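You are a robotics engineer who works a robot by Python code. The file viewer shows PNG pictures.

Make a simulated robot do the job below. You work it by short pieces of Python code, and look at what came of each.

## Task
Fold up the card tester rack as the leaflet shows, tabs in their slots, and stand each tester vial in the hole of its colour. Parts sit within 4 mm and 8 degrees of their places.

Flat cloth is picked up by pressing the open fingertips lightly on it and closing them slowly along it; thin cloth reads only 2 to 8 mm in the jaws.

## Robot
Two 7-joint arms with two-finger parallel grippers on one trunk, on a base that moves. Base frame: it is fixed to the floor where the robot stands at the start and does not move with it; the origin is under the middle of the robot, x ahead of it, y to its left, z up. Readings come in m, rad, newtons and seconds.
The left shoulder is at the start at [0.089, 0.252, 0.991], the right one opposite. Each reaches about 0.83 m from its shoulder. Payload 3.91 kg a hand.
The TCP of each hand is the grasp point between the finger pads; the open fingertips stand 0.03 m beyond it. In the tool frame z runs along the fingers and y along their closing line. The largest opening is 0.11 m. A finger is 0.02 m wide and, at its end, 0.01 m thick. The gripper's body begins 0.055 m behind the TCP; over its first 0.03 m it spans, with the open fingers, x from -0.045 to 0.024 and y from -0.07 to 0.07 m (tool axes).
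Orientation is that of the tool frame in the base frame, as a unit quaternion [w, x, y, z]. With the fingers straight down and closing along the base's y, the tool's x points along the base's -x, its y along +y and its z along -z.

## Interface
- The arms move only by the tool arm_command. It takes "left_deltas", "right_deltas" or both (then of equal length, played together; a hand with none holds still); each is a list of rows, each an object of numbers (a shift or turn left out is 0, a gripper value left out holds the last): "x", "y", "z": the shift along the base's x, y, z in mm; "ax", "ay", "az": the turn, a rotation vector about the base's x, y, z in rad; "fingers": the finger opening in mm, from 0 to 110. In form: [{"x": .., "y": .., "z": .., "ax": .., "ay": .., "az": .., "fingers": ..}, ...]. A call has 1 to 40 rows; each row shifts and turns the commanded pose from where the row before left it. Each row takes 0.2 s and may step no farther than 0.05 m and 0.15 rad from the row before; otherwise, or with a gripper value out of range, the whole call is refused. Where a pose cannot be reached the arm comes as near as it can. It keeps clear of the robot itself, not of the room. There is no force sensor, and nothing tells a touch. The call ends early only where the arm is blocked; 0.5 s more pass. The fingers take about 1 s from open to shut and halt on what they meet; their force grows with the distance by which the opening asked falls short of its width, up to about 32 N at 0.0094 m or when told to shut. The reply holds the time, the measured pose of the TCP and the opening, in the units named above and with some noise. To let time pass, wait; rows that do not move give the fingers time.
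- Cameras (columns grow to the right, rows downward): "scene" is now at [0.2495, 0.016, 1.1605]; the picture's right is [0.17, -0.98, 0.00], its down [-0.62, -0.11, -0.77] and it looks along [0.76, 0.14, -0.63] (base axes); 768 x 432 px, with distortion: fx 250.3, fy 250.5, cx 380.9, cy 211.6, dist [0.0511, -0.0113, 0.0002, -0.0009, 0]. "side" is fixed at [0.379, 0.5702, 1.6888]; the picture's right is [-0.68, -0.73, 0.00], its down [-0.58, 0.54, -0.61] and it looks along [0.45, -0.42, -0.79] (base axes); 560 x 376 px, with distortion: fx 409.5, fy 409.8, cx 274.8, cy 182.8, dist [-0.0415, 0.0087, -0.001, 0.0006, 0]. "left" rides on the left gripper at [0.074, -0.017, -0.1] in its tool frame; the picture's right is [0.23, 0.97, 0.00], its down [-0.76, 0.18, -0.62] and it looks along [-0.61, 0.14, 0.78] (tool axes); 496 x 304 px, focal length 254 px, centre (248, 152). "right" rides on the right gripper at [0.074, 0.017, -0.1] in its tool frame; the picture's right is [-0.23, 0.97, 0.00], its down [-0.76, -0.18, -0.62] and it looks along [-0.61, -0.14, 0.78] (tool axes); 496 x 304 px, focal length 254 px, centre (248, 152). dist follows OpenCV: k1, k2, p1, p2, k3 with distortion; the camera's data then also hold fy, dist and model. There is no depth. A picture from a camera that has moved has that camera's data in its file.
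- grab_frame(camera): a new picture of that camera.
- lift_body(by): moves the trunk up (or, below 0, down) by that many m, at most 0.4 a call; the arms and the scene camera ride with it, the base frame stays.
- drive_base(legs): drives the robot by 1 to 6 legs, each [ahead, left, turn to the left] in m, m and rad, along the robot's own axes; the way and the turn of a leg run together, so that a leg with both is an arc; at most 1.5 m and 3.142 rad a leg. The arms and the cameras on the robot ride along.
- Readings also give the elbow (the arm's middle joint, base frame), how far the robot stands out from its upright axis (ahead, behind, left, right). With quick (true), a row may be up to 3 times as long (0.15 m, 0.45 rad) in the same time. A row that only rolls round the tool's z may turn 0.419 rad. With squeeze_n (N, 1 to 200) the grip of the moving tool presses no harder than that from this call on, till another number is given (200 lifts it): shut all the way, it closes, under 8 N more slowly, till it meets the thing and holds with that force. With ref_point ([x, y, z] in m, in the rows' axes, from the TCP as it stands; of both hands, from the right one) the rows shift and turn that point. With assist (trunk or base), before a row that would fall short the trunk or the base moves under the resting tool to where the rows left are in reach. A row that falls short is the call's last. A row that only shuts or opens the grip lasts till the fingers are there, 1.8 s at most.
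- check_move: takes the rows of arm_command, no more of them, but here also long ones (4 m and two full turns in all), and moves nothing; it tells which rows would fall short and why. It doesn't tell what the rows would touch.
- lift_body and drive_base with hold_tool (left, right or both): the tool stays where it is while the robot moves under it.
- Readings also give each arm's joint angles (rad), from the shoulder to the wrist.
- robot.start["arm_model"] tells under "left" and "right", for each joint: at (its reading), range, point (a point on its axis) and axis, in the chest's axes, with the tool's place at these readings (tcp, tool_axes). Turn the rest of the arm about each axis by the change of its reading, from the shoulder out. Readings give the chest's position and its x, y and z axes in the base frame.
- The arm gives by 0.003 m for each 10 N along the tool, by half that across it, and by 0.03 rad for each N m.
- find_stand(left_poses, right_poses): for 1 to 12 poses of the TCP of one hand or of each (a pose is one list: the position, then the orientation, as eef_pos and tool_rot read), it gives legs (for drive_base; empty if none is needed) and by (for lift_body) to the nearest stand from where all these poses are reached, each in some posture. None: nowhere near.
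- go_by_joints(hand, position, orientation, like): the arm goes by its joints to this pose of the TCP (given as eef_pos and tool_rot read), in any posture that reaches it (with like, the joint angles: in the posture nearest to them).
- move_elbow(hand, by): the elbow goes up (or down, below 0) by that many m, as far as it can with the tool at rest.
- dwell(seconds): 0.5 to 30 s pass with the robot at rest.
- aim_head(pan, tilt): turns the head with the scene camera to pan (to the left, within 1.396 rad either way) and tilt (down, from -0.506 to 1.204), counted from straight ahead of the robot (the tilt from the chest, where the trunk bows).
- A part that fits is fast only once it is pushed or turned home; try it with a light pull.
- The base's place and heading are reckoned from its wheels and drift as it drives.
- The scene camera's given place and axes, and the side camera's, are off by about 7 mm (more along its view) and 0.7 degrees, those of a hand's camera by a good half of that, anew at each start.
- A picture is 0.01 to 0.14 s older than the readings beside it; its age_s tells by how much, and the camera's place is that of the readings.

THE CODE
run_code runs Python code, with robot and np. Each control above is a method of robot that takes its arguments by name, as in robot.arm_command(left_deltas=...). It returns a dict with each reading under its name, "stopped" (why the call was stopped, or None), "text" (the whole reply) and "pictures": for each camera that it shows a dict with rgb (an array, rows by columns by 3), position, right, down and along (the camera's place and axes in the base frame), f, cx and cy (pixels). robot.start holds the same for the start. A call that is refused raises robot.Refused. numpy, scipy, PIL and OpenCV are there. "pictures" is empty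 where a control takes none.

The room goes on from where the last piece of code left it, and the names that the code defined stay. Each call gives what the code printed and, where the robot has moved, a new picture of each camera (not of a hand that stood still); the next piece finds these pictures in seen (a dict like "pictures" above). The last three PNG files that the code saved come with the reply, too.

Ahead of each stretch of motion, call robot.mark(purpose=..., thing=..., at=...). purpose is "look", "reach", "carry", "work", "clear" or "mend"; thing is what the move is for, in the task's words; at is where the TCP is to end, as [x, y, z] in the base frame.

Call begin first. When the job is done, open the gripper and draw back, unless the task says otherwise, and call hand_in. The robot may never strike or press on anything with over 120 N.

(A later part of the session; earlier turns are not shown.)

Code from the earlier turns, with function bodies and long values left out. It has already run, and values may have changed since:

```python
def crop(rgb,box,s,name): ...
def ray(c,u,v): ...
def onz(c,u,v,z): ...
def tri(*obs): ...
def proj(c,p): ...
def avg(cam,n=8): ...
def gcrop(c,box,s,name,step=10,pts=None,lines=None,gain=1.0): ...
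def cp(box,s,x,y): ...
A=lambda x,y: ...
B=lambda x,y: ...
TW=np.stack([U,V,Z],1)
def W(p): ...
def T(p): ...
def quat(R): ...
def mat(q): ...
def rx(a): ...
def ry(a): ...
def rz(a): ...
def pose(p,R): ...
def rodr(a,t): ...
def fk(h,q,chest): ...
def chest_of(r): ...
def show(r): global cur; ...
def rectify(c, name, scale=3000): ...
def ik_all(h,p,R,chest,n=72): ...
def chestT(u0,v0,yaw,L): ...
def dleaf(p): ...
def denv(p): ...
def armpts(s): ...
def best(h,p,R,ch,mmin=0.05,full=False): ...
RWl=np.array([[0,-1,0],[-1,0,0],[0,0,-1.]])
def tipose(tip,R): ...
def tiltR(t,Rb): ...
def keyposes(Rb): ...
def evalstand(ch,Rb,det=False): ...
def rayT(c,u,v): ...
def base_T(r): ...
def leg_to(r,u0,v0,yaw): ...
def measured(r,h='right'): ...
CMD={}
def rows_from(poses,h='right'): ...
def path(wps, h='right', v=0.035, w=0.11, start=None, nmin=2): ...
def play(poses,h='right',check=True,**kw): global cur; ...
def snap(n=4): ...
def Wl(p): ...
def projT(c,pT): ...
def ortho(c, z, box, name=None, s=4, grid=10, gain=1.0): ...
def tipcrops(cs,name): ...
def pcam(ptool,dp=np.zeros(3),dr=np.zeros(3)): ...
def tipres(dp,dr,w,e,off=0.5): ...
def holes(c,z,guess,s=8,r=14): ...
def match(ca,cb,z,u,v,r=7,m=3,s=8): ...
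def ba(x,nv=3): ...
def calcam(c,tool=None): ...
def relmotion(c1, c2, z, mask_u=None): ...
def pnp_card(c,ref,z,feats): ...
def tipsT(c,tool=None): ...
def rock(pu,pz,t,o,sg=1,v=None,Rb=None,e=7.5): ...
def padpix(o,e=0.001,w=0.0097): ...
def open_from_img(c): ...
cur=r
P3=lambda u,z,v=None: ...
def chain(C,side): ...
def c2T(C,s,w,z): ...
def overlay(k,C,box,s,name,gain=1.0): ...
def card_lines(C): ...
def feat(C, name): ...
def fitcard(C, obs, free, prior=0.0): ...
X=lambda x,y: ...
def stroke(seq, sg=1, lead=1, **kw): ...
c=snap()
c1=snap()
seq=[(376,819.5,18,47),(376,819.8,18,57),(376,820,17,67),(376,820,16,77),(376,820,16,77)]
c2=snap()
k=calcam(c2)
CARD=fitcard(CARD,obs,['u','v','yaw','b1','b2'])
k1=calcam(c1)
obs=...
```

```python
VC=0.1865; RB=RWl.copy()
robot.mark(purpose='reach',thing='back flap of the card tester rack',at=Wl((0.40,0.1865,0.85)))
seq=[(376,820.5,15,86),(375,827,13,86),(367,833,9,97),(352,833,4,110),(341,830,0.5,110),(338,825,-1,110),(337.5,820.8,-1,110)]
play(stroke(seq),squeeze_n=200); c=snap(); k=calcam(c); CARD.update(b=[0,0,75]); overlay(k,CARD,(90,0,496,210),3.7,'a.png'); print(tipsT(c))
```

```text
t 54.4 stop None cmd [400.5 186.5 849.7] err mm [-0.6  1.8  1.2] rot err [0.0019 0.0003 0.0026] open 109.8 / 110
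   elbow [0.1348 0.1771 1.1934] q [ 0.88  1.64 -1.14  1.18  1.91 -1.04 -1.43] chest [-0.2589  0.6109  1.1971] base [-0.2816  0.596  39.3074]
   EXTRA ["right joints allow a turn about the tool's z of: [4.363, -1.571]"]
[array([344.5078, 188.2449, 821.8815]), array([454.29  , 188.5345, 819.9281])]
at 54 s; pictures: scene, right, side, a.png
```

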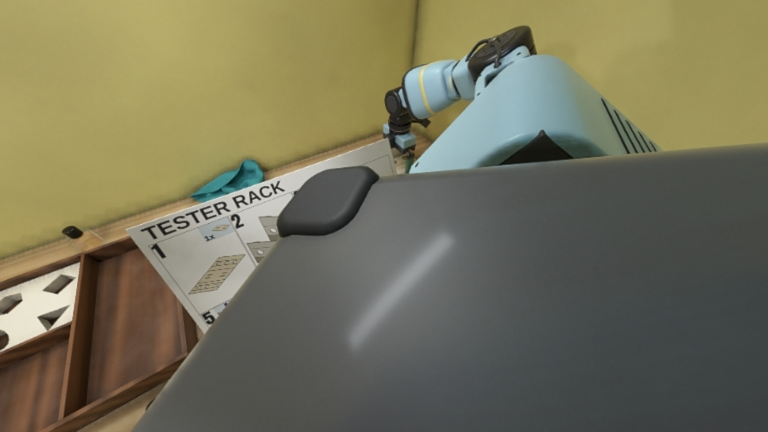

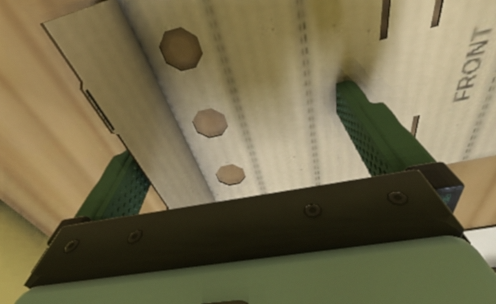

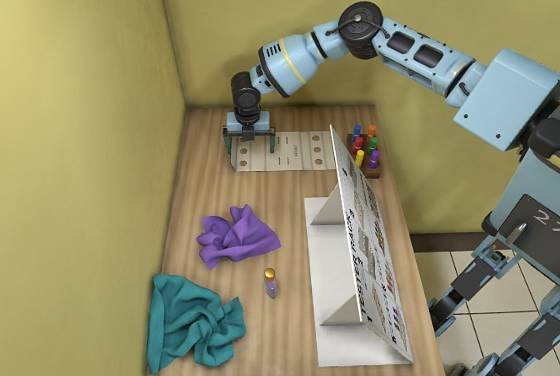

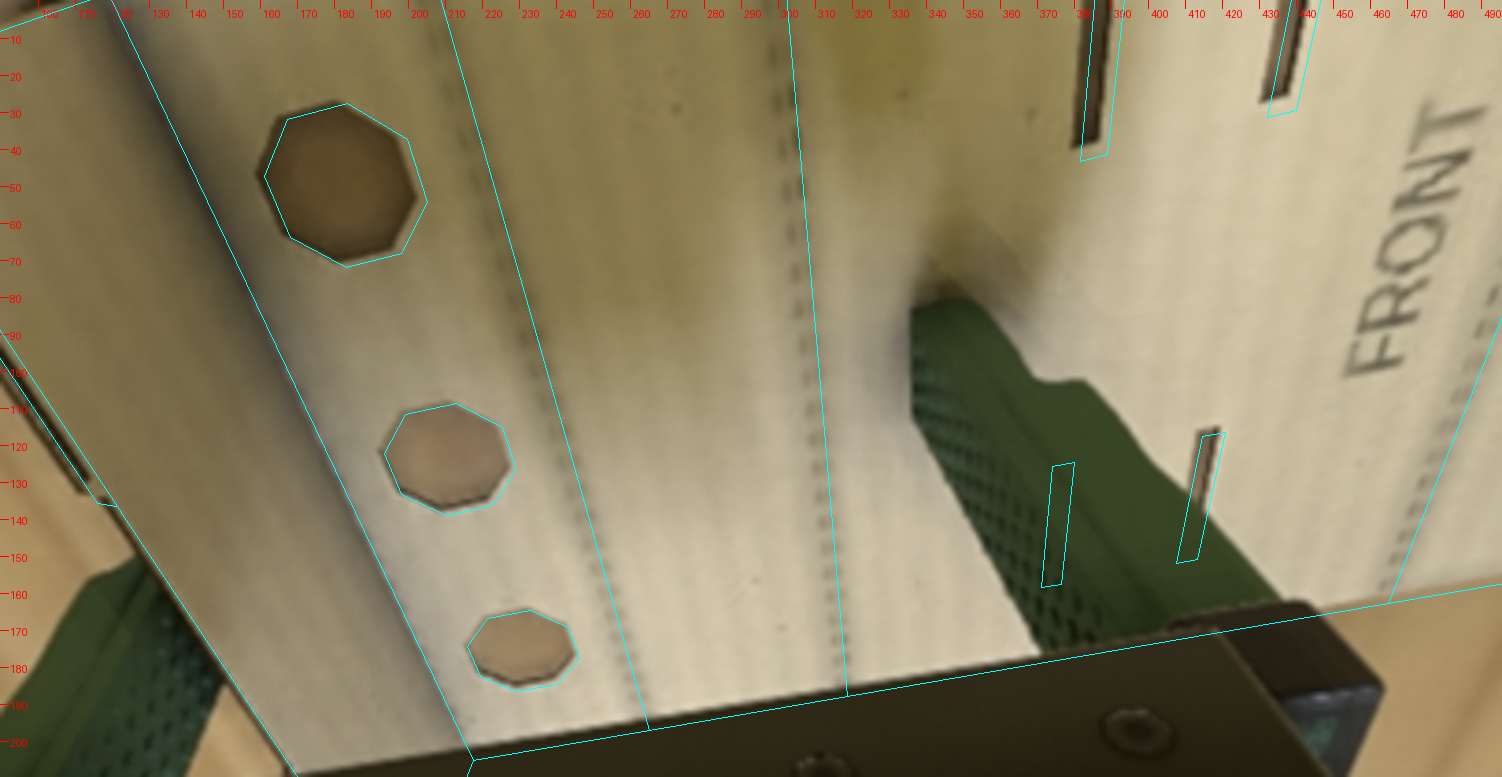

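```python
robot.mark(purpose='work',thing='fold the back flap of the card tester rack',at=Wl((0.357,0.1865,0.858)))
oo=[105.5,101,97,93.5,90,86.5,83,79.5,76,72.5,69,65,61,57,53,49.5]
tt=[-0.8,-0.6,-0.5,0,8,13.3,17,19.7,21.9,23.5,24.7,25.3,25.5,25.5,25.3,25]
seq=[(337.8+0.25*i,820 if i<2 else 818.8,t,o) for i,(t,o) in enumerate(zip(tt,oo))]
play(stroke(seq),squeeze_n=14); c=snap(); k=calcam(c); CARD.update(u=357,b=[0,110,76]); overlay(k,CARD,(90,0,496,210),3.7,'a.png'); print(tipsT(c)); gcrop(avg('side',4),(210,90,350,190),8,'b.png')
```

```text
t 58.0 stop None cmd [358.1 186.5 859.7] err mm [-0.   2.4  4.1] rot err [-0.0006 -0.0005  0.0002] open 48.6 / 49.5
   elbow [0.096  0.1621 1.2795] q [ 0.71  1.95 -1.36  1.72  1.38 -0.21 -0.71] chest [-0.2595  0.6119  1.1971] base [-0.2816  0.596  39.3074]
   EXTRA ["right joints allow a turn about the tool's z of: [3.84, -5.76]"]
[array([348.7485, 188.8266, 826.336 ]), array([392.7838, 188.8499, 846.8994])]
at 58 s; pictures: scene, right, side, a.png, b.png
```

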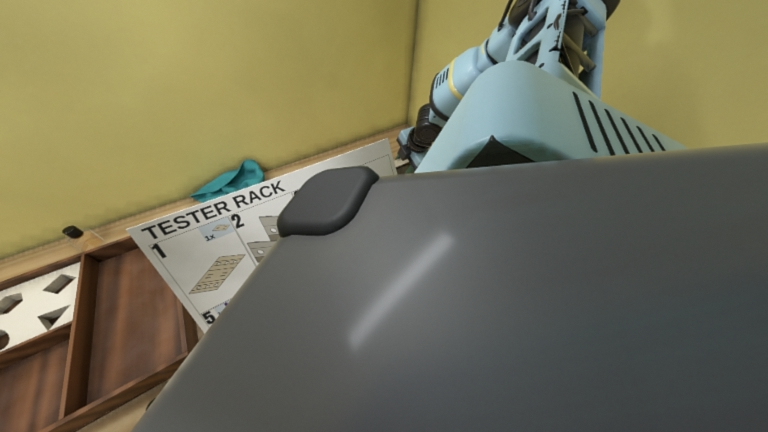

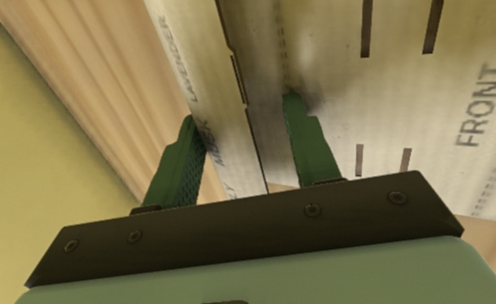

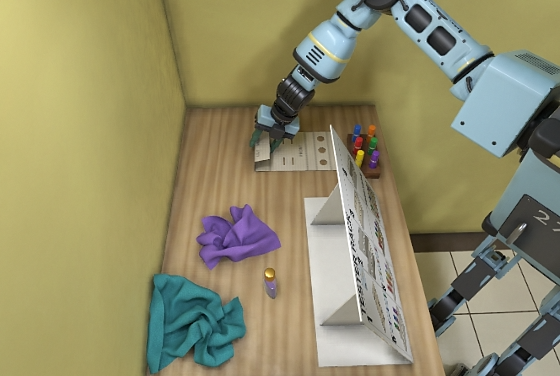

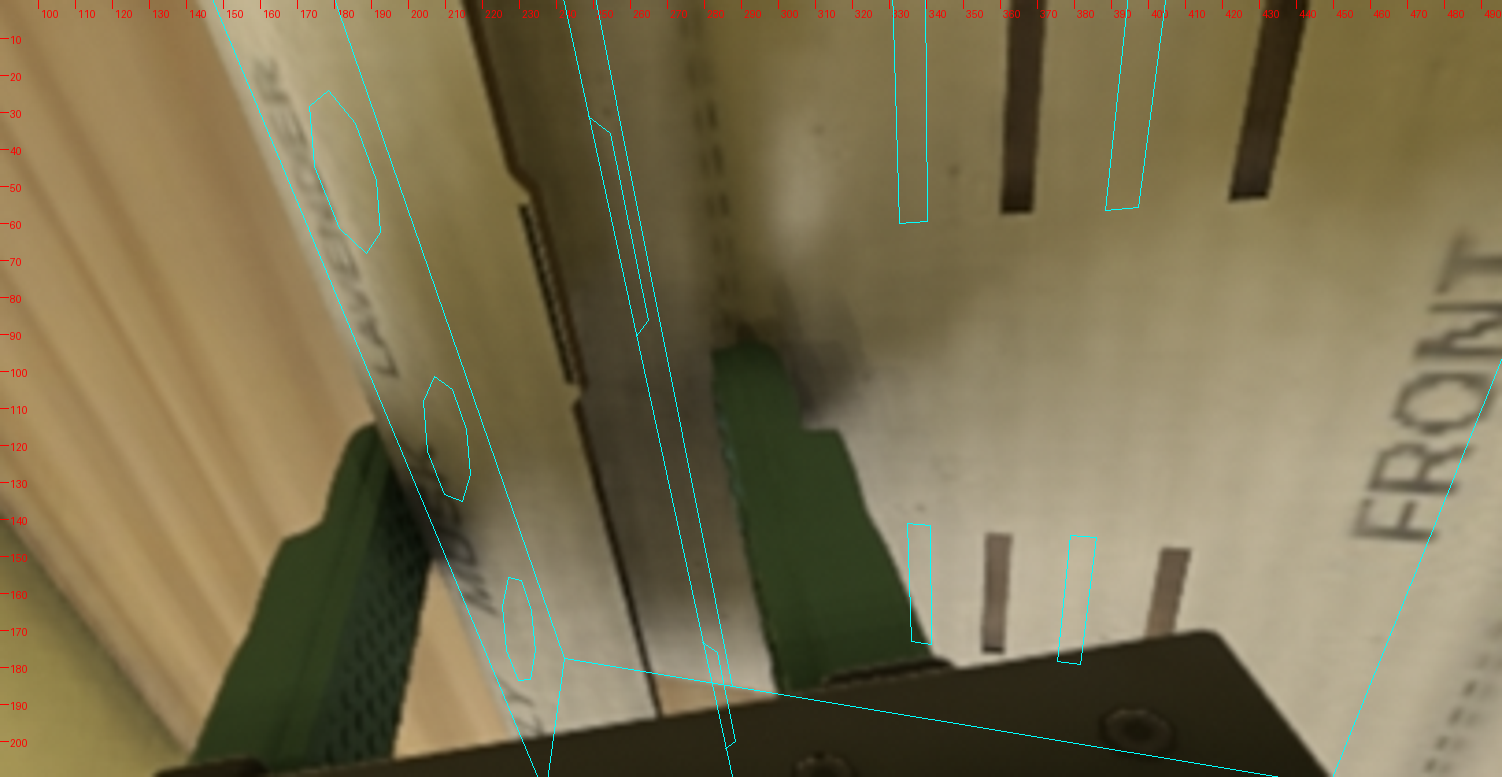

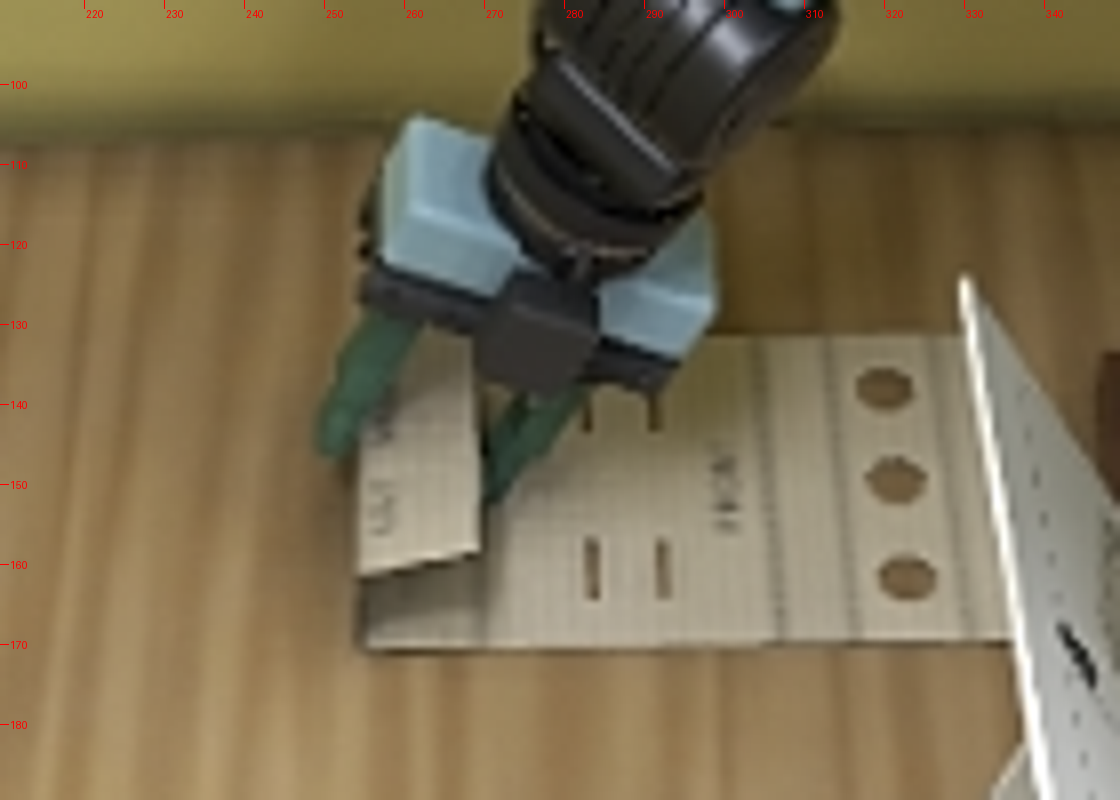

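```python
obs=[(k,('b','slot',25.7),X(999,534)),(k,('b','slot',53.7),X(993,653)),(k,('b','slot',-25.7),X(1017,213)),(k,('f','slot',-25.7),X(1249,200)),(k,('f','slot',25.7),X(1175,548)),
 (k,('b','tab',-49.7),X(530,204)),(k,('b','tab',-29.7),X(578,383))]
CARD=fitcard(dict(CARD,u=345,b=[0,93,76]),obs,['u','v','yaw','b1','b2']); overlay(k,CARD,(90,0,496,210),3.7,'a.png')
print(chain(CARD,'b')[0])
```

```text
fit {'u': np.float64(344.4), 'v': np.float64(187.4), 'yaw': np.float64(-0.4), 'b1': np.float64(91.8), 'b2': np.float64(74.1)} res [ 0.1 -1.  -0.2 -0.2  0.2  0.7 -0.3  0.6  0.5 -0.9  0.1 -0.3 -0.1  0.2]
[[ 0.      0.    ]
 [42.      0.    ]
 [40.7493 39.4802]
 [ 0.7805 49.4769]]
at 58 s; pictures: a.png
```

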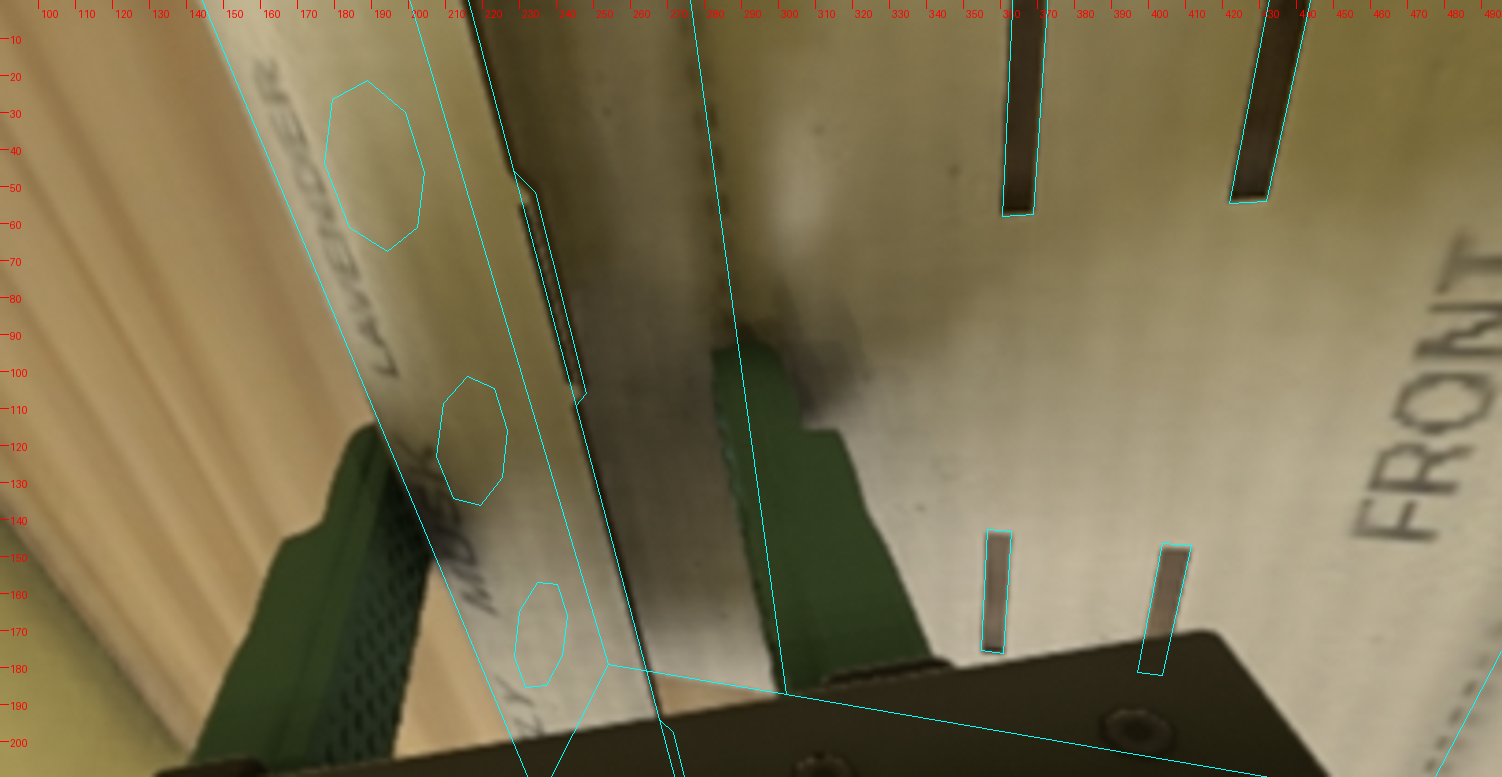

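```python
def chest_T(r):
    c=chest_of(r); return (T(c[0]),TW.T@c[1])
def scan(p,R,h='right',n=48):
    s=ik_all(h,np.array(p),R,chest_T(cur),n); P_,rad=armpts(s); c=(denv(P_)-rad).min(1)
    ok=(s['q'][:,5]<0)&(s['el'][:,1]<s['sh'][1]-0.1)&(s['q'][:,1]>0.2)
    for i in np.argsort(-s['el'][:,2]):
        if ok[i]: print(np.round(s['el'][i],3),np.round(s['q'][i],2),'mg',round(s['mg'][i],2),'clear',round(c[i],3))
print('t=31'); scan(*rock(342,819,31,36))
print('t=50'); scan(*rock(312,819,50,50))
print('t=0'); scan(*rock(312,819,0,110))
```

```text
] [-0.5   2.25 -0.94  1.79 -1.06 -0.61  2.28] mg 0.32 clear 0.063
[0.103 0.172 1.292] [ 0.58  1.97 -1.36  1.79 -0.02 -0.16  0.72] mg 0.6 clear 0.104
[0.083 0.154 1.278] [ 0.83  1.96 -1.51  1.79  0.5  -0.19  0.11] mg 0.61 clear 0.092
[0.064 0.138 1.262] [ 1.09  1.96 -1.67  1.79  0.8  -0.25 -0.28] mg 0.61 clear 0.076
[0.045 0.125 1.242] [ 1.34  1.98 -1.81  1.79  0.95 -0.33 -0.51] mg 0.59 clear 0.063
[0.026 0.115 1.221] [ 1.58  2.   -1.94  1.79  1.02 -0.42 -0.67] mg 0.56 clear 0.053
[0.009 0.108 1.197] [ 1.78  2.04 -2.04  1.79  1.05 -0.51 -0.79] mg 0.52 clear 0.046
[-0.006  0.104  1.171] [ 1.96  2.09 -2.11  1.79  1.06 -0.6  -0.89] mg 0.46 clear 0.042
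[-0.02   0.104  1.144] [-1.02  1.    0.98  1.79  1.05 -0.7  -0.98] mg 0.13 clear 0.042
[-0.02   0.104  1.144] [ 2.12  2.14 -2.16  1.79  1.05 -0.7  -0.98] mg 0.41 clear 0.042
[-0.032  0.107  1.117] [-0.88  0.94  0.95  1.79  1.03 -0.79 -1.05] mg 0.28 clear 0.045
[-0.032  0.107  1.117] [ 2.26  2.2  -2.19  1.79  1.03 -0.79 -1.05] mg 0.36 clear 0.045
[-0.041  0.113  1.089] [-0.75  0.88  0.93  1.79  1.   -0.88 -1.13] mg 0.41 clear 0.051
[-0.041  0.113  1.089] [ 2.39  2.26 -2.21  1.79  1.   -0.88 -1.13] mg 0.31 clear 0.051
[-0.049  0.122  1.061] [-0.63  0.82  0.93  1.79  0.97 -0.97 -1.2 ] mg 0.53 clear 0.06
[-0.049  0.122  1.061] [ 2.52  2.32 -2.21  1.79  0.97 -0.97 -1.2 ] mg 0.25 clear 0.06
[-0.053  0.135  1.034] [-0.51  0.77  0.94  1.79  0.93 -1.05 -1.28] mg 0.64 clear 0.072
[-0.053  0.135  1.034] [ 2.63  2.38 -2.21  1.79  0.93 -1.05 -1.28] mg 0.19 clear 0.072
[-0.056  0.15   1.008] [ 2.74  2.43 -2.19  1.79  0.89 -1.13 -1.35] mg 0.13 clear 0.06
[-0.056  0.15   1.008] [-0.41  0.71  0.95  1.79  0.89 -1.13 -1.35] mg 0.72 clear 0.06
[-0.055  0.167  0.984] [ 2.84  2.49 -2.17  1.79  0.84 -1.21 -1.42] mg 0.08 clear 0.049
[-0.055  0.167  0.984] [-0.3   0.65  0.97  1.79  0.84 -1.21 -1.42] mg 0.72 clear 0.049
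[-0.052  0.187  0.961] [-0.2   0.6   1.    1.79  0.79 -1.29 -1.5 ] mg 0.72 clear 0.037
[-0.052  0.187  0.961] [ 2.94  2.54 -2.14  1.79  0.79 -1.29 -1.5 ] mg 0.02 clear 0.037
[-0.047  0.209  0.941] [-0.1   0.55  1.03  1.79  0.73 -1.36 -1.58] mg 0.64 clear 0.024
[-0.039  0.232  0.924] [-0.    0.5   1.07  1.79  0.66 -1.43 -1.66] mg 0.58 clear 0.009
[-0.029  0.256  0.909] [ 0.09  0.45  1.11  1.79  0.6  -1.49 -1.75] mg 0.51 clear -0.005
[-0.016  0.282  0.898] [ 0.19  0.41  1.16  1.79  0.52 -1.55 -1.84] mg 0.46 clear -0.016
[-0.002  0.307  0.89 ] [ 0.29  0.37  1.21  1.79  0.45 -1.6  -1.93] mg 0.41 clear -0.028
t=50
[0.135 0.199 1.292] [ 0.19  1.98 -1.33  1.97 -0.77 -0.84  1.53] mg 0.54 clear 0.056
[0.157 0.222 1.292] [-0.06  2.01 -1.19  1.97 -0.77 -0.92  1.64] mg 0.54 clear 0.056
[0.111 0.177 1.289] [ 0.45  1.96 -1.5   1.97 -0.75 -0.77  1.42] mg 0.54 clear 0.056
[0.178 0.247 1.288] [ 2.87  1.09  2.07  1.97 -0.76 -1.    1.74] mg 0.1 clear 0.056
[0.178 0.247 1.288] [-0.27  2.06 -1.07  1.97 -0.76 -1.    1.74] mg 0.51 clear 0.056
[0.086 0.157 1.282] [ 0.73  1.96 -1.68  1.97 -0.73 -0.69  1.29] mg 0.54 clear 0.056
[0.196 0.273 1.28 ] [-0.46  2.11 -0.99  1.97 -0.74 -1.08  1.83] mg 0.46 clear 0.056
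[0.196 0.273 1.28 ] [ 2.69  1.03  2.15  1.97 -0.74 -1.08  1.83] mg 0.28 clear 0.056
[0.06  0.139 1.272] [ 0.99  1.98 -1.84  1.97 -0.68 -0.62  1.15] mg 0.54 clear 0.056
[0.212 0.299 1.269] [-0.62  2.17 -0.93  1.97 -0.72 -1.15  1.93] mg 0.4 clear 0.056
[0.212 0.299 1.269] [ 2.53  0.97  2.21  1.97 -0.72 -1.15  1.93] mg 0.36 clear 0.056
[0.035 0.124 1.258] [ 1.23  2.02 -1.98  1.97 -0.61 -0.55  0.99] mg 0.54 clear 0.056
[0.226 0.325 1.254] [-0.76  2.23 -0.9   1.97 -0.68 -1.23  2.02] mg 0.33 clear 0.044
[0.226 0.325 1.254] [ 2.38  0.91  2.24  1.97 -0.68 -1.23  2.02] mg 0.32 clear 0.044
[0.009 0.112 1.242] [ 1.44  2.07 -2.09  1.97 -0.51 -0.49  0.8 ] mg 0.48 clear 0.05
[-0.015  0.103  1.222] [ 1.62  2.12 -2.17  1.97 -0.37 -0.44  0.57] mg 0.4 clear 0.041
[-0.039  0.098  1.2  ] [ 1.77  2.18 -2.22  1.97 -0.2  -0.41  0.3 ] mg 0.35 clear 0.036
[-0.061  0.095  1.176] [ 1.91  2.25 -2.25  1.97  0.   -0.4   0.02] mg 0.32 clear 0.033
[-0.081  0.097  1.15 ] [-1.1   0.83  0.87  1.97  0.2  -0.41 -0.27] mg 0.05 clear 0.035
[-0.081  0.097  1.15 ] [ 2.04  2.32 -2.27  1.97  0.2  -0.41 -0.27] mg 0.25 clear 0.035
[-0.098  0.101  1.123] [ 2.15  2.38 -2.27  1.97  0.37 -0.44 -0.54] mg 0.18 clear 0.039
[-0.098  0.101  1.123] [-0.99  0.76  0.87  1.97  0.37 -0.44 -0.54] mg 0.16 clear 0.039
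[-0.113  0.109  1.095] [-0.88  0.69  0.88  1.97  0.51 -0.49 -0.76] mg 0.27 clear 0.047
[-0.113  0.109  1.095] [ 2.26  2.45 -2.26  1.97  0.51 -0.49 -0.76] mg 0.12 clear 0.047
[-0.126  0.12   1.067] [-0.78  0.62  0.89  1.97  0.61 -0.55 -0.96] mg 0.37 clear 0.048
[-0.126  0.12   1.067] [ 2.36  2.52 -2.25  1.97  0.61 -0.55 -0.96] mg 0.05 clear 0.048
[-0.135  0.134  1.039] [-0.68  0.56  0.91  1.97  0.68 -0.62 -1.12] mg 0.47 clear 0.042
[-0.141  0.151  1.012] [-0.58  0.5   0.94  1.97  0.73 -0.69 -1.26] mg 0.54 clear 0.036
[-0.144  0.17   0.986] [-0.49  0.44  0.98  1.97  0.76 -0.77 -1.39] mg 0.54 clear 0.028
[-0.143  0.192  0.961] [-0.39  0.38  1.02  1.97  0.77 -0.84 -1.5 ] mg 0.54 clear 0.02
[-0.139  0.215  0.938] [-0.29  0.33  1.06  1.97  0.77 -0.92 -1.6 ] mg 0.54 clear 0.012
[-0.132  0.24   0.918] [-0.2   0.28  1.11  1.97  0.76 -1.   -1.7 ] mg 0.54 clear 0.003
[-0.122  0.265  0.901] [-0.1   0.23  1.16  1.97  0.74 -1.08 -1.8 ] mg 0.54 clear -0.006
t=0
[0.184 0.25  1.273] [ 2.84  1.13  2.48  1.33  2.82 -0.61 -1.85] mg 0.04 clear 0.105
[0.184 0.25  1.273] [-0.31  2.01 -0.66  1.33  2.82 -0.61 -1.85] mg 0.04 clear 0.105
[0.215 0.31  1.273] [-0.6   2.19 -0.72  1.33 -2.8  -0.62 -2.28] mg 0.06 clear 0.091
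[0.215 0.31  1.273] [ 2.54  0.95  2.42  1.33 -2.8  -0.62 -2.28] mg 0.06 clear 0.091
[0.172 0.231 1.268] [ 2.96  1.19  2.48  1.33  2.62 -0.65 -1.72] mg 0.01 clear 0.108
[0.172 0.231 1.268] [-0.19  1.95 -0.66  1.33  2.62 -0.65 -1.72] mg 0.24 clear 0.108
[0.161 0.214 1.26 ] [-0.04  1.89 -0.69  1.33  2.43 -0.7  -1.61] mg 0.43 clear 0.112
[0.149 0.198 1.249] [ 0.14  1.83 -0.76  1.33  2.27 -0.76 -1.52] mg 0.6 clear 0.114
[0.137 0.184 1.236] [ 0.38  1.78 -0.89  1.33  2.12 -0.82 -1.45] mg 0.75 clear 0.117
[0.126 0.171 1.221] [ 0.74  1.74 -1.14  1.33  1.98 -0.9  -1.4 ] mg 0.83 clear 0.109
[0.115 0.161 1.204] [ 1.23  1.72 -1.52  1.33  1.86 -0.98 -1.36] mg 0.85 clear 0.099
[0.104 0.154 1.185] [ 1.74  1.73 -1.92  1.33  1.75 -1.06 -1.34] mg 0.65 clear 0.092
[0.095 0.149 1.165] [ 2.14  1.77 -2.2   1.33  1.64 -1.14 -1.33] mg 0.37 clear 0.087
[0.095 0.149 1.165] [-1.01  1.38  0.94  1.33  1.64 -1.14 -1.33] mg 0.15 clear 0.087
[0.087 0.146 1.144] [ 2.41  1.82 -2.36  1.33  1.54 -1.23 -1.33] mg 0.21 clear 0.084
[0.087 0.146 1.144] [-0.74  1.32  0.78  1.33  1.54 -1.23 -1.33] mg 0.42 clear 0.084
[0.08  0.146 1.122] [-0.54  1.27  0.7   1.33  1.44 -1.31 -1.33] mg 0.61 clear 0.084
[0.08  0.146 1.122] [ 2.6   1.87 -2.44  1.33  1.44 -1.31 -1.33] mg 0.13 clear 0.084
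[0.074 0.149 1.101] [ 2.75  1.93 -2.47  1.33  1.34 -1.39 -1.35] mg 0.09 clear 0.087
[0.074 0.149 1.101] [-0.39  1.21  0.67  1.33  1.34 -1.39 -1.35] mg 0.62 clear 0.087
[0.07  0.154 1.079] [-0.27  1.15  0.66  1.33  1.25 -1.47 -1.37] mg 0.54 clear 0.092
[0.07  0.154 1.079] [ 2.87  2.   -2.48  1.33  1.25 -1.47 -1.37] mg 0.08 clear 0.092
[0.067 0.162 1.058] [-0.16  1.08  0.67  1.33  1.15 -1.55 -1.4 ] mg 0.46 clear 0.1
[0.066 0.173 1.038] [-0.06  1.02  0.69  1.33  1.05 -1.62 -1.44] mg 0.38 clear 0.084
[0.067 0.185 1.019] [ 0.03  0.96  0.71  1.33  0.94 -1.69 -1.49] mg 0.31 clear 0.065
[0.068 0.199 1.002] [ 0.12  0.91  0.75  1.33  0.83 -1.76 -1.54] mg 0.25 clear 0.048
[0.072 0.216 0.986] [ 0.2   0.85  0.79  1.33  0.72 -1.82 -1.6 ] mg 0.19 clear 0.032
[0.077 0.233 0.973] [ 0.28  0.8   0.83  1.33  0.6  -1.87 -1.67] mg 0.14 clear 0.019
[0.083 0.252 0.962] [ 0.37  0.75  0.88  1.33  0.47 -1.91 -1.75] mg 0.1 clear 0.008
[0.09  0.272 0.953] [ 0.45  0.7   0.93  1.33  0.35 -1.94 -1.83] mg 0.06 clear -0.001
[0.099 0.292 0.948] [ 0.53  0.66  0.99  1.33  0.21 -1.97 -1.91] mg 0.04 clear -0.005
[0.109 0.312 0.945] [ 0.61  0.61  1.05  1.33  0.08 -1.98 -2.  ] mg 0.03 clear -0.017
at 58 s; pictures: none, as the robot has not moved
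```

```python
seq=[(342.2,818.8,26.5,45),(342.6,818.8,28,41),(343,818.8,29.5,37),(343,818.8,29.6,37)]
play(stroke(seq),squeeze_n=14); c1=snap(); k1=calcam(c1); CARD.update(b=[0,112,74]); overlay(k1,CARD,(90,0,496,210),3.7,'a.png'); print(tipsT(c1))
seq=[(343,819.5,27,46),(343,819.8,23,57),(343,820,19,68),(343,820.3,15,79),(342,828,12,79),(337,836,9,95),(328,840,6,110)]
play(stroke(seq),squeeze_n=200); c2=snap(); k=calcam(c2); CARD.update(b=[0,58,74]); overlay(k,CARD,(90,0,496,210),3.7,'b.png'); print(tipsT(c2))
```

```text
t 59.1 stop None cmd [350.8 186.5 857.7] err mm [-0.7  2.3  4.5] rot err [-0.0008 -0.0016 -0.0005] open 37.6 / 37
   elbow [0.071  0.1464 1.2709] q [ 1.    1.96 -1.58  1.78  0.9  -0.24 -0.34] chest [-0.2593  0.6119  1.1971] base [-0.2816  0.596  39.3074]
   EXTRA ["right joints allow a turn about the tool's z of: [4.363, -5.585]"]
[array([348.5858, 188.7602, 826.8267]), array([381.249 , 188.7583, 845.4512])]
t 61.1 stop None cmd [387.  186.5 876.5] err mm [0.2 1.7 0.9] rot err [-0.0005 -0.0023 -0.0026] open 110.0 / 110
   elbow [0.1209 0.1728 1.2501] q [ 0.64  1.82 -1.07  1.4   2.   -0.78 -1.37] chest [-0.2601  0.6114  1.2005] base [-0.2816  0.596  39.3074]
   EXTRA ["right joints allow a turn about the tool's z of: [4.887, -1.571]"]
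[array([335.7524, 188.293 , 841.6953]), array([445.1224, 188.0194, 853.4482])]
at 61 s; pictures: scene, right, side, a.png, b.png
```

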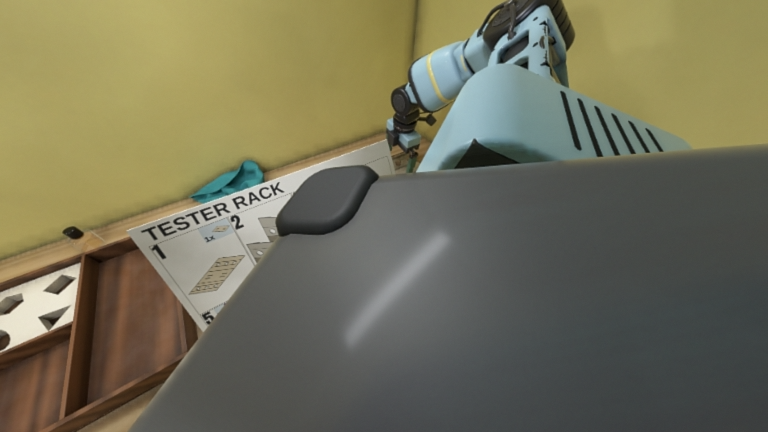

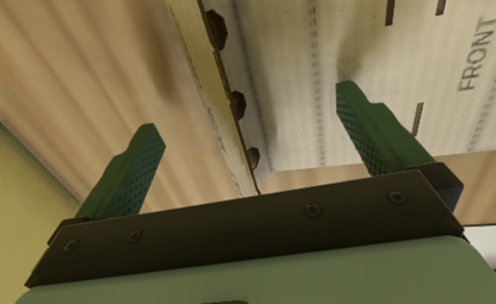

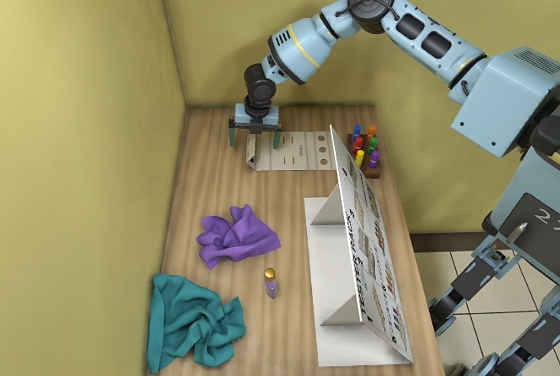

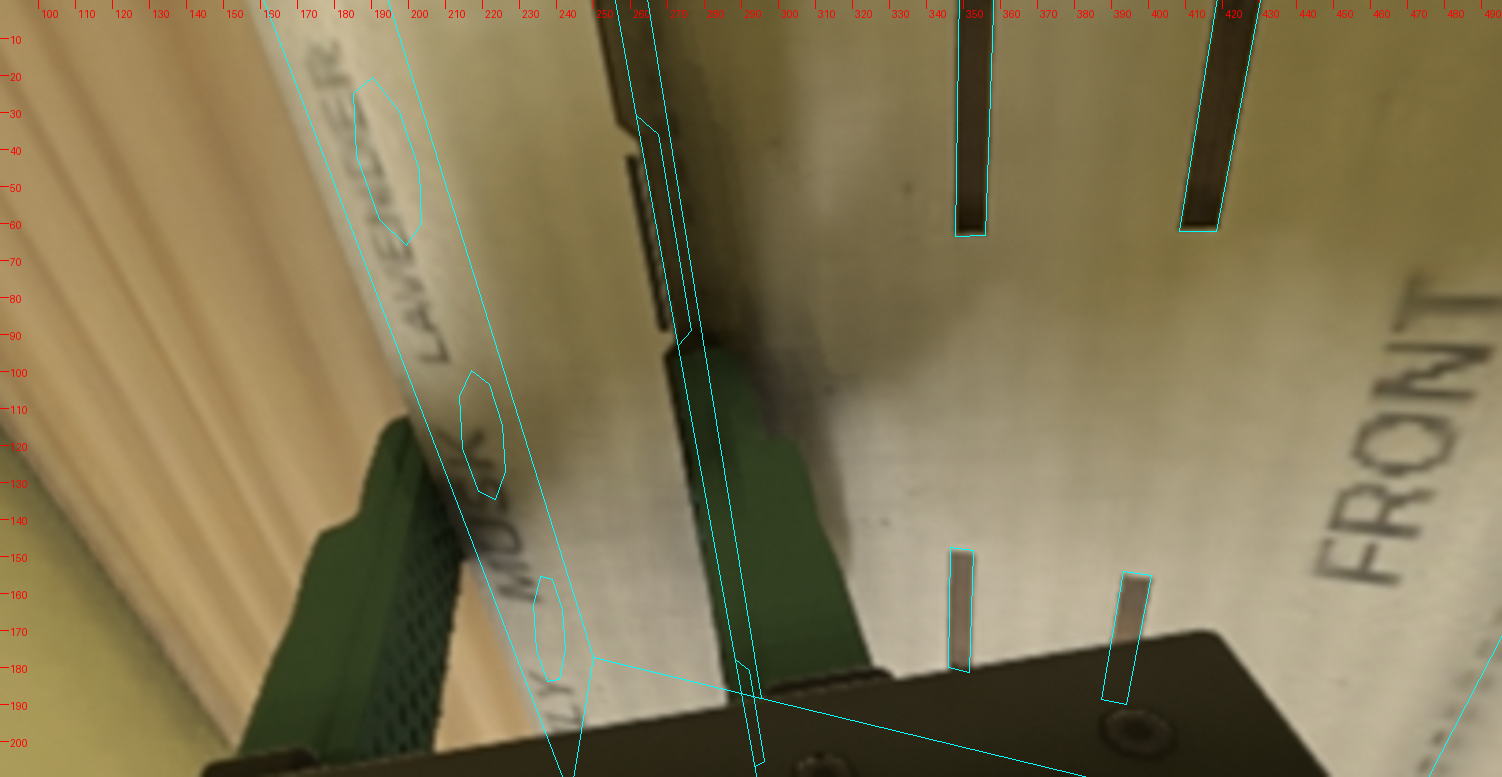

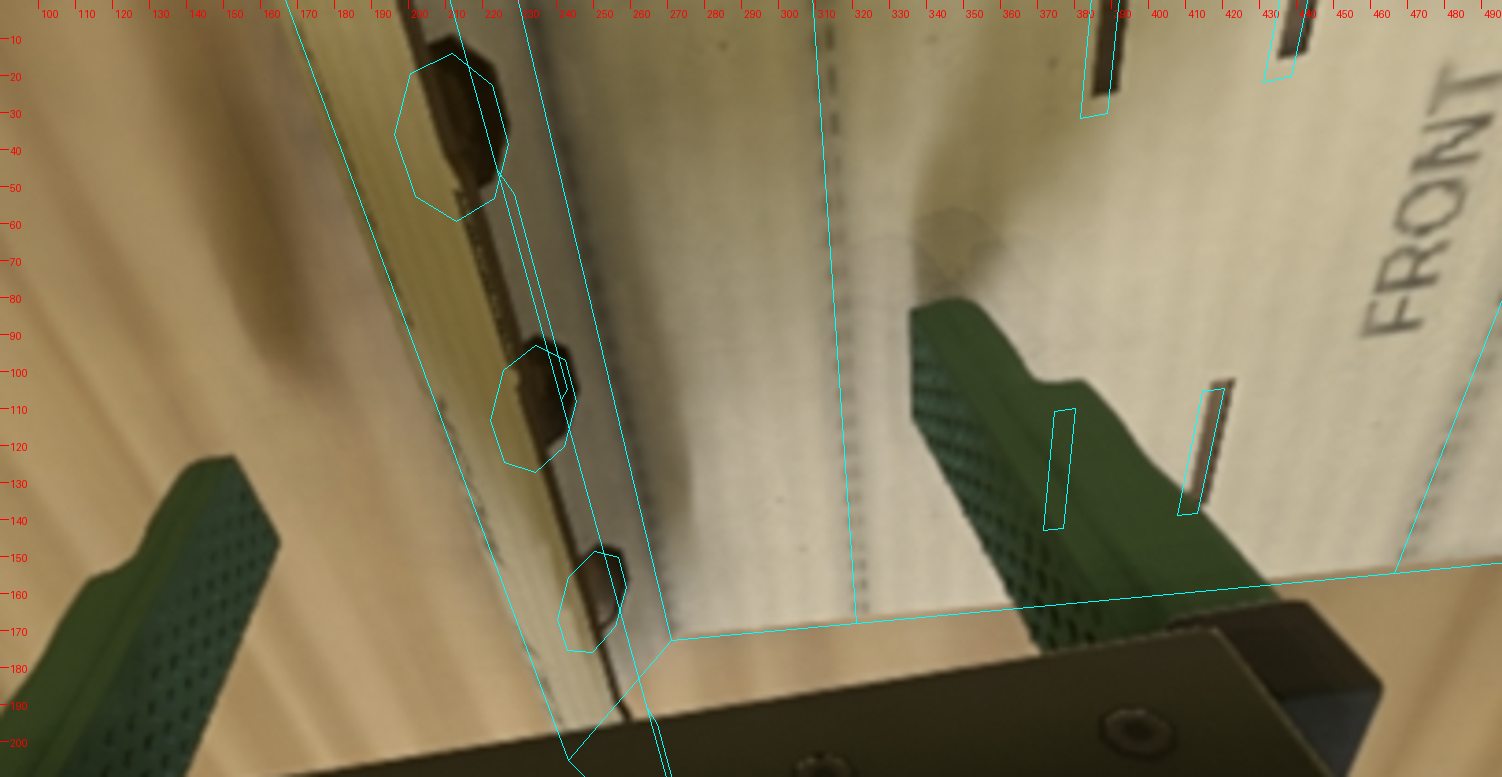

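```python
obs=[(k,('b','slot',-25.7),X(1104,95)),(k,('f','slot',-25.7),X(1292,56)),(k,('f','slot',25.7),X(1224,381)),(k,('b',0,74.7),X(864,615)),(k,('b',1,74.7),X(675,633)),
 (k,('b','tab',-49.7),X(468,190)),(k,('b','tab',-29.7),X(524,372))]
CARD=fitcard(CARD,obs,['u','v','yaw','b1','b2']); print(chain(CARD,'b')[0])
b=base_T(cur); leg=leg_to(cur,b[0]-0.062,b[1]+0.036,b[2]); print(leg)
robot.mark(purpose='reach',thing='back flap of the card tester rack',at=Wl((0.357,0.186,0.85)))
r=robot.drive_base(legs=[leg],hold_tool='right'); cur=r; print(r['text']); print(base_T(r), measured(r)[0]-CMD['right'][0]); show(r)
c=snap(); k=calcam(c); overlay(k,CARD,(90,0,496,210),3.7,'a.png')
```

```text
fit {'u': np.float64(343.1), 'v': np.float64(184.9), 'yaw': np.float64(-0.3), 'b1': np.float64(55.4), 'b2': np.float64(71.0)} res [ 0.3  0.3 -0.1  0.6  0.2 -1.4 -0.5 -0.1  0.1 -0.1  0.2  0.2 -0.2 -0.1]
[[ 0.      0.    ]
 [42.      0.    ]
 [64.4191 32.5213]
 [39.9572 65.6732]]
[-0.025167725829666757, 0.06713110736881009, 0.0]
time_s: 63.4
left_eef_pos: [0.0961, 0.2379, 1.2834]
left_tool_rot: [0.001, -0.697, 0.717, 0.0]
left_opening: 0.1099
left_joint angles: [2.356, 0.422, -1.265, 1.597, -1.127, 2.009, -1.805]
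left_elbow: [-0.1645, 0.1537, 1.3298]
right_eef_pos: [0.9991, 0.0783, 0.8775]
right_tool_rot: [-0.05, 0.935, -0.35, 0.019]
right_opening: 0.11
right_joint angles: [0.721, 1.576, -0.881, 0.942, 1.897, -1.054, -1.585]
right_elbow: [0.7742, -0.1334, 1.1793]
trunk travel left (down, up): [-0.45, 0.064]
robot x, y, heading: [0.187, -0.1837, 1.539]
stands out: [0.465, 0.28, 0.435, 0.865]
chest position: [0.1874, -0.1569, 1.1993]
chest axes: [[0.0277, 0.936, -0.3509], [-0.9996, 0.0298, 0.0003], [0.0108, 0.3507, 0.9364]]
head pan, tilt: [-1.25, 0.852]
(np.float64(-0.34244623277873865), np.float64(0.6294691951602158), np.float64(39.07820467063369)) [0.0003 0.0007 0.001 ]
t 63.4 stopped None
left T [-0.0833  0.9742  1.2834] open 0.1099 elbowT [-0.3176  1.1161  1.3298] q [ 2.36  0.42 -1.26  1.6  -1.13  2.01 -1.8 ]
right T [0.3873 0.1872 0.8775] open 0.11 elbowT [0.08   0.2186 1.1793] q [ 0.72  1.58 -0.88  0.94  1.9  -1.05 -1.58]
at 63 s; pictures: scene, left, side, a.png
```

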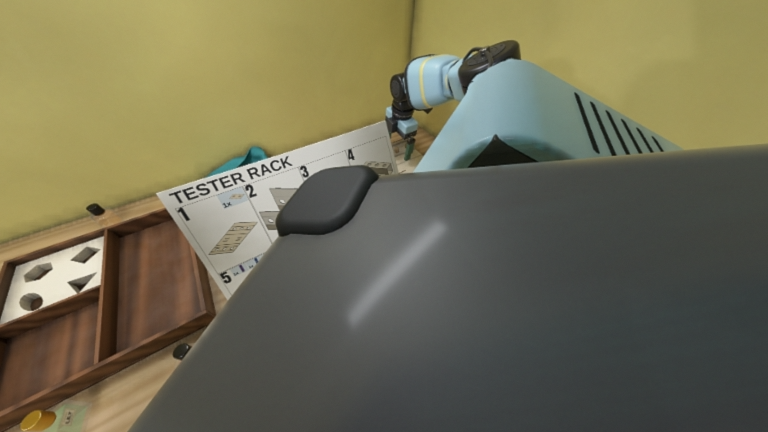

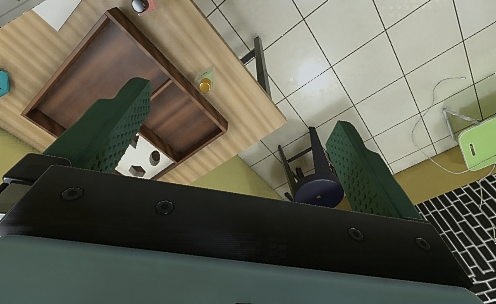

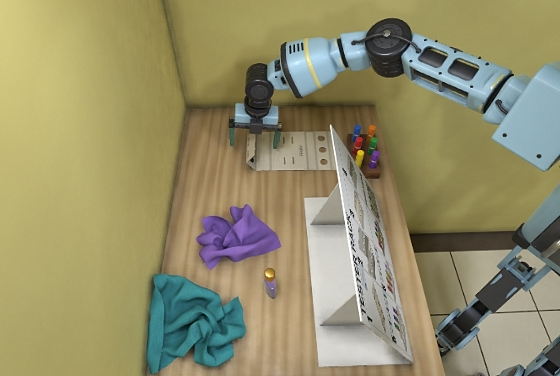

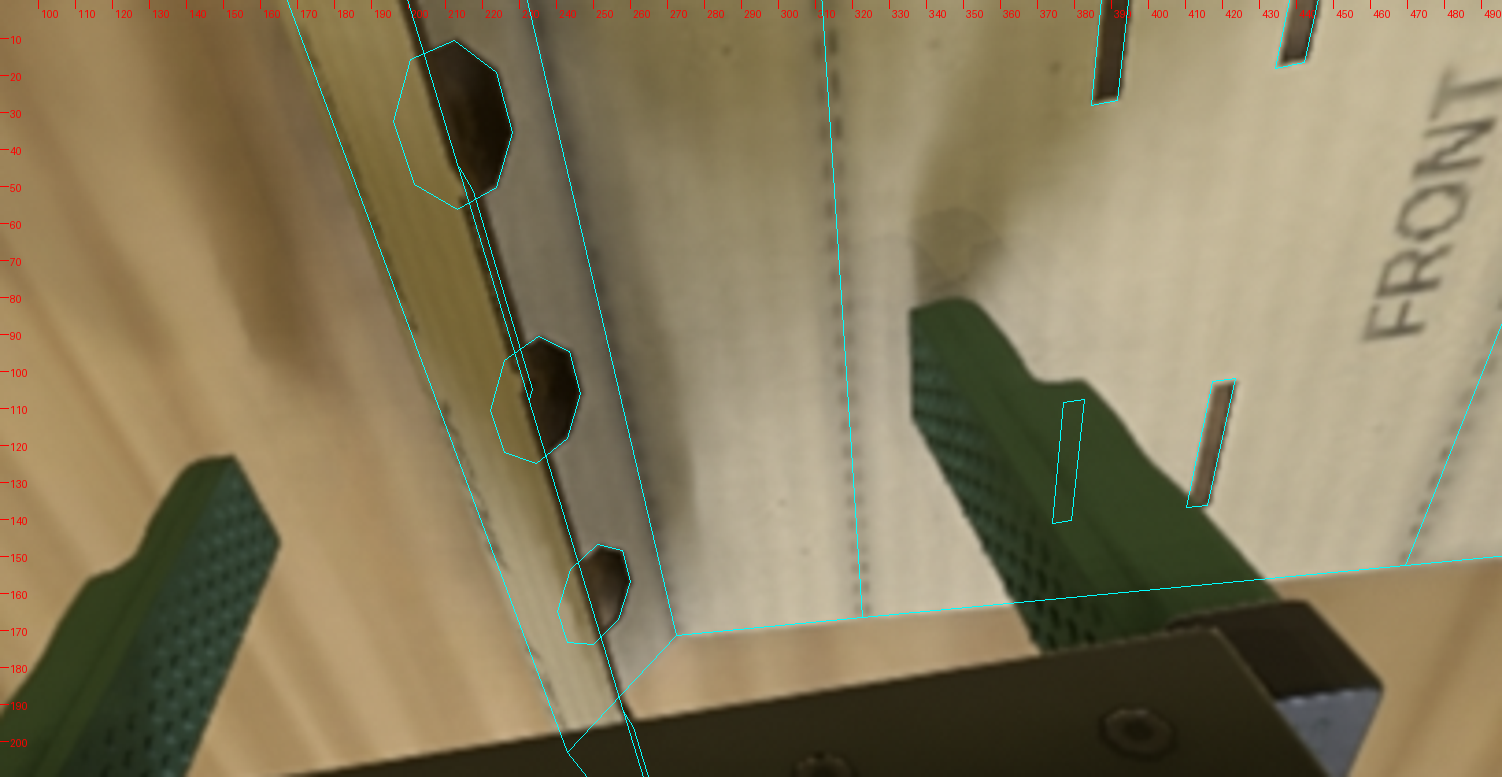

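```python
CMD['right'][0]=CMD['right'][0].copy()
VC=0.1849-0.0229-0.0015; RB=rz(-0.3)@RWl
def contact(th1,th2,y,L1=42.0):
    a=np.radians(th1);f=np.radians(th1+th2)
    return L1*np.array([np.cos(a),np.sin(a)])+y*np.array([np.cos(f),np.sin(f)])+1.8*np.array([np.sin(f),-np.cos(f)])
def to_rock(Cp,sp,zp=0):
    d=Cp-np.array([sp,zp]); return float(np.degrees(np.arctan2(d[1],d[0]))),float(np.linalg.norm(d)-7.5)
sp=-49.0; pu=343.1+sp
robot.mark(purpose='reach',thing='back flap of the card tester rack',at=Wl(rock(pu,819,2,110)[0]))
v0=0.1865
ps=[]
for (a,z,t),f in zip([(322,839,5),(311,837,4),(301,833,3),(pu+0.5,828,2),(pu,822,2),(pu,819,2)],[0.15,0.45,0.8,1,1,1]):
    p,R=rock(a,z,t,110,v=v0+(VC-v0)*f); ps.append([p,R,None])
play(ps)
robot.mark(purpose='work',thing='fold the back flap of the card tester rack',at=Wl(rock(pu,819,52,48)[0]))
seq=[(pu,818.6,4.5,105),(pu,818.5,7,98),(pu,818.5,9,91),(pu,818.5,10.2,84)]
for th1,th2 in[(12,107),(24,109),(35,110),(44,111)]:
    t,o=to_rock(contact(th1,th2,16),sp); seq.append((pu,818.3,t,o))
print(np.round(seq,1))
play(stroke(seq),squeeze_n=200); c=snap(); k=calcam(c); CARD.update(b=[44,111,71]); overlay(k,CARD,(90,0,496,210),3.7,'a.png'); print(tipsT(c)); gcrop(avg('side',4),(230,90,350,190),9,'b.png')
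```

```text
t 64.8 stop None cmd [355.5 160.2 851.2] err mm [-1.5  1.5  3.1] rot err [-0.0051  0.0031 -0.003 ] open 110.0 / 110
   elbow [0.0778 0.217  1.181 ] q [ 0.64  1.59 -0.97  0.92  2.04 -1.03 -1.67] chest [-0.3223  0.6476  1.1994] base [-0.3427  0.6296 39.0782]
   EXTRA ["right joints allow a turn about the tool's z of: [4.538, -1.222]"]
[[294.1 818.6   4.5 105. ]
 [294.1 818.5   7.   98. ]
 [294.1 818.5   9.   91. ]
 [294.1 818.5  10.2  84. ]
 [294.1 818.3  15.7  79.7]
 [294.1 818.3  21.1  75.9]
 [294.1 818.3  26.   71.8]
 [294.1 818.3  29.8  68. ]]
t 66.8 stop None cmd [315.2 160.4 865.1] err mm [-0.3  0.7  4.2] rot err [-0.0023 -0.0082 -0.0083] open 67.1 / 68.0
   elbow [0.0321 0.1923 1.2732] q [ 0.75  1.93 -1.49  1.54  2.38 -0.08 -1.75] chest [-0.3225  0.6475  1.1994] base [-0.3426  0.6295 39.0782]
   EXTRA ["right joints allow a turn about the tool's z of: [5.061, -1.745]"]
[array([301.0051, 161.1367, 826.4662]), array([358.922 , 160.4283, 860.3416])]
at 67 s; pictures: scene, right, side, a.png, b.png
```

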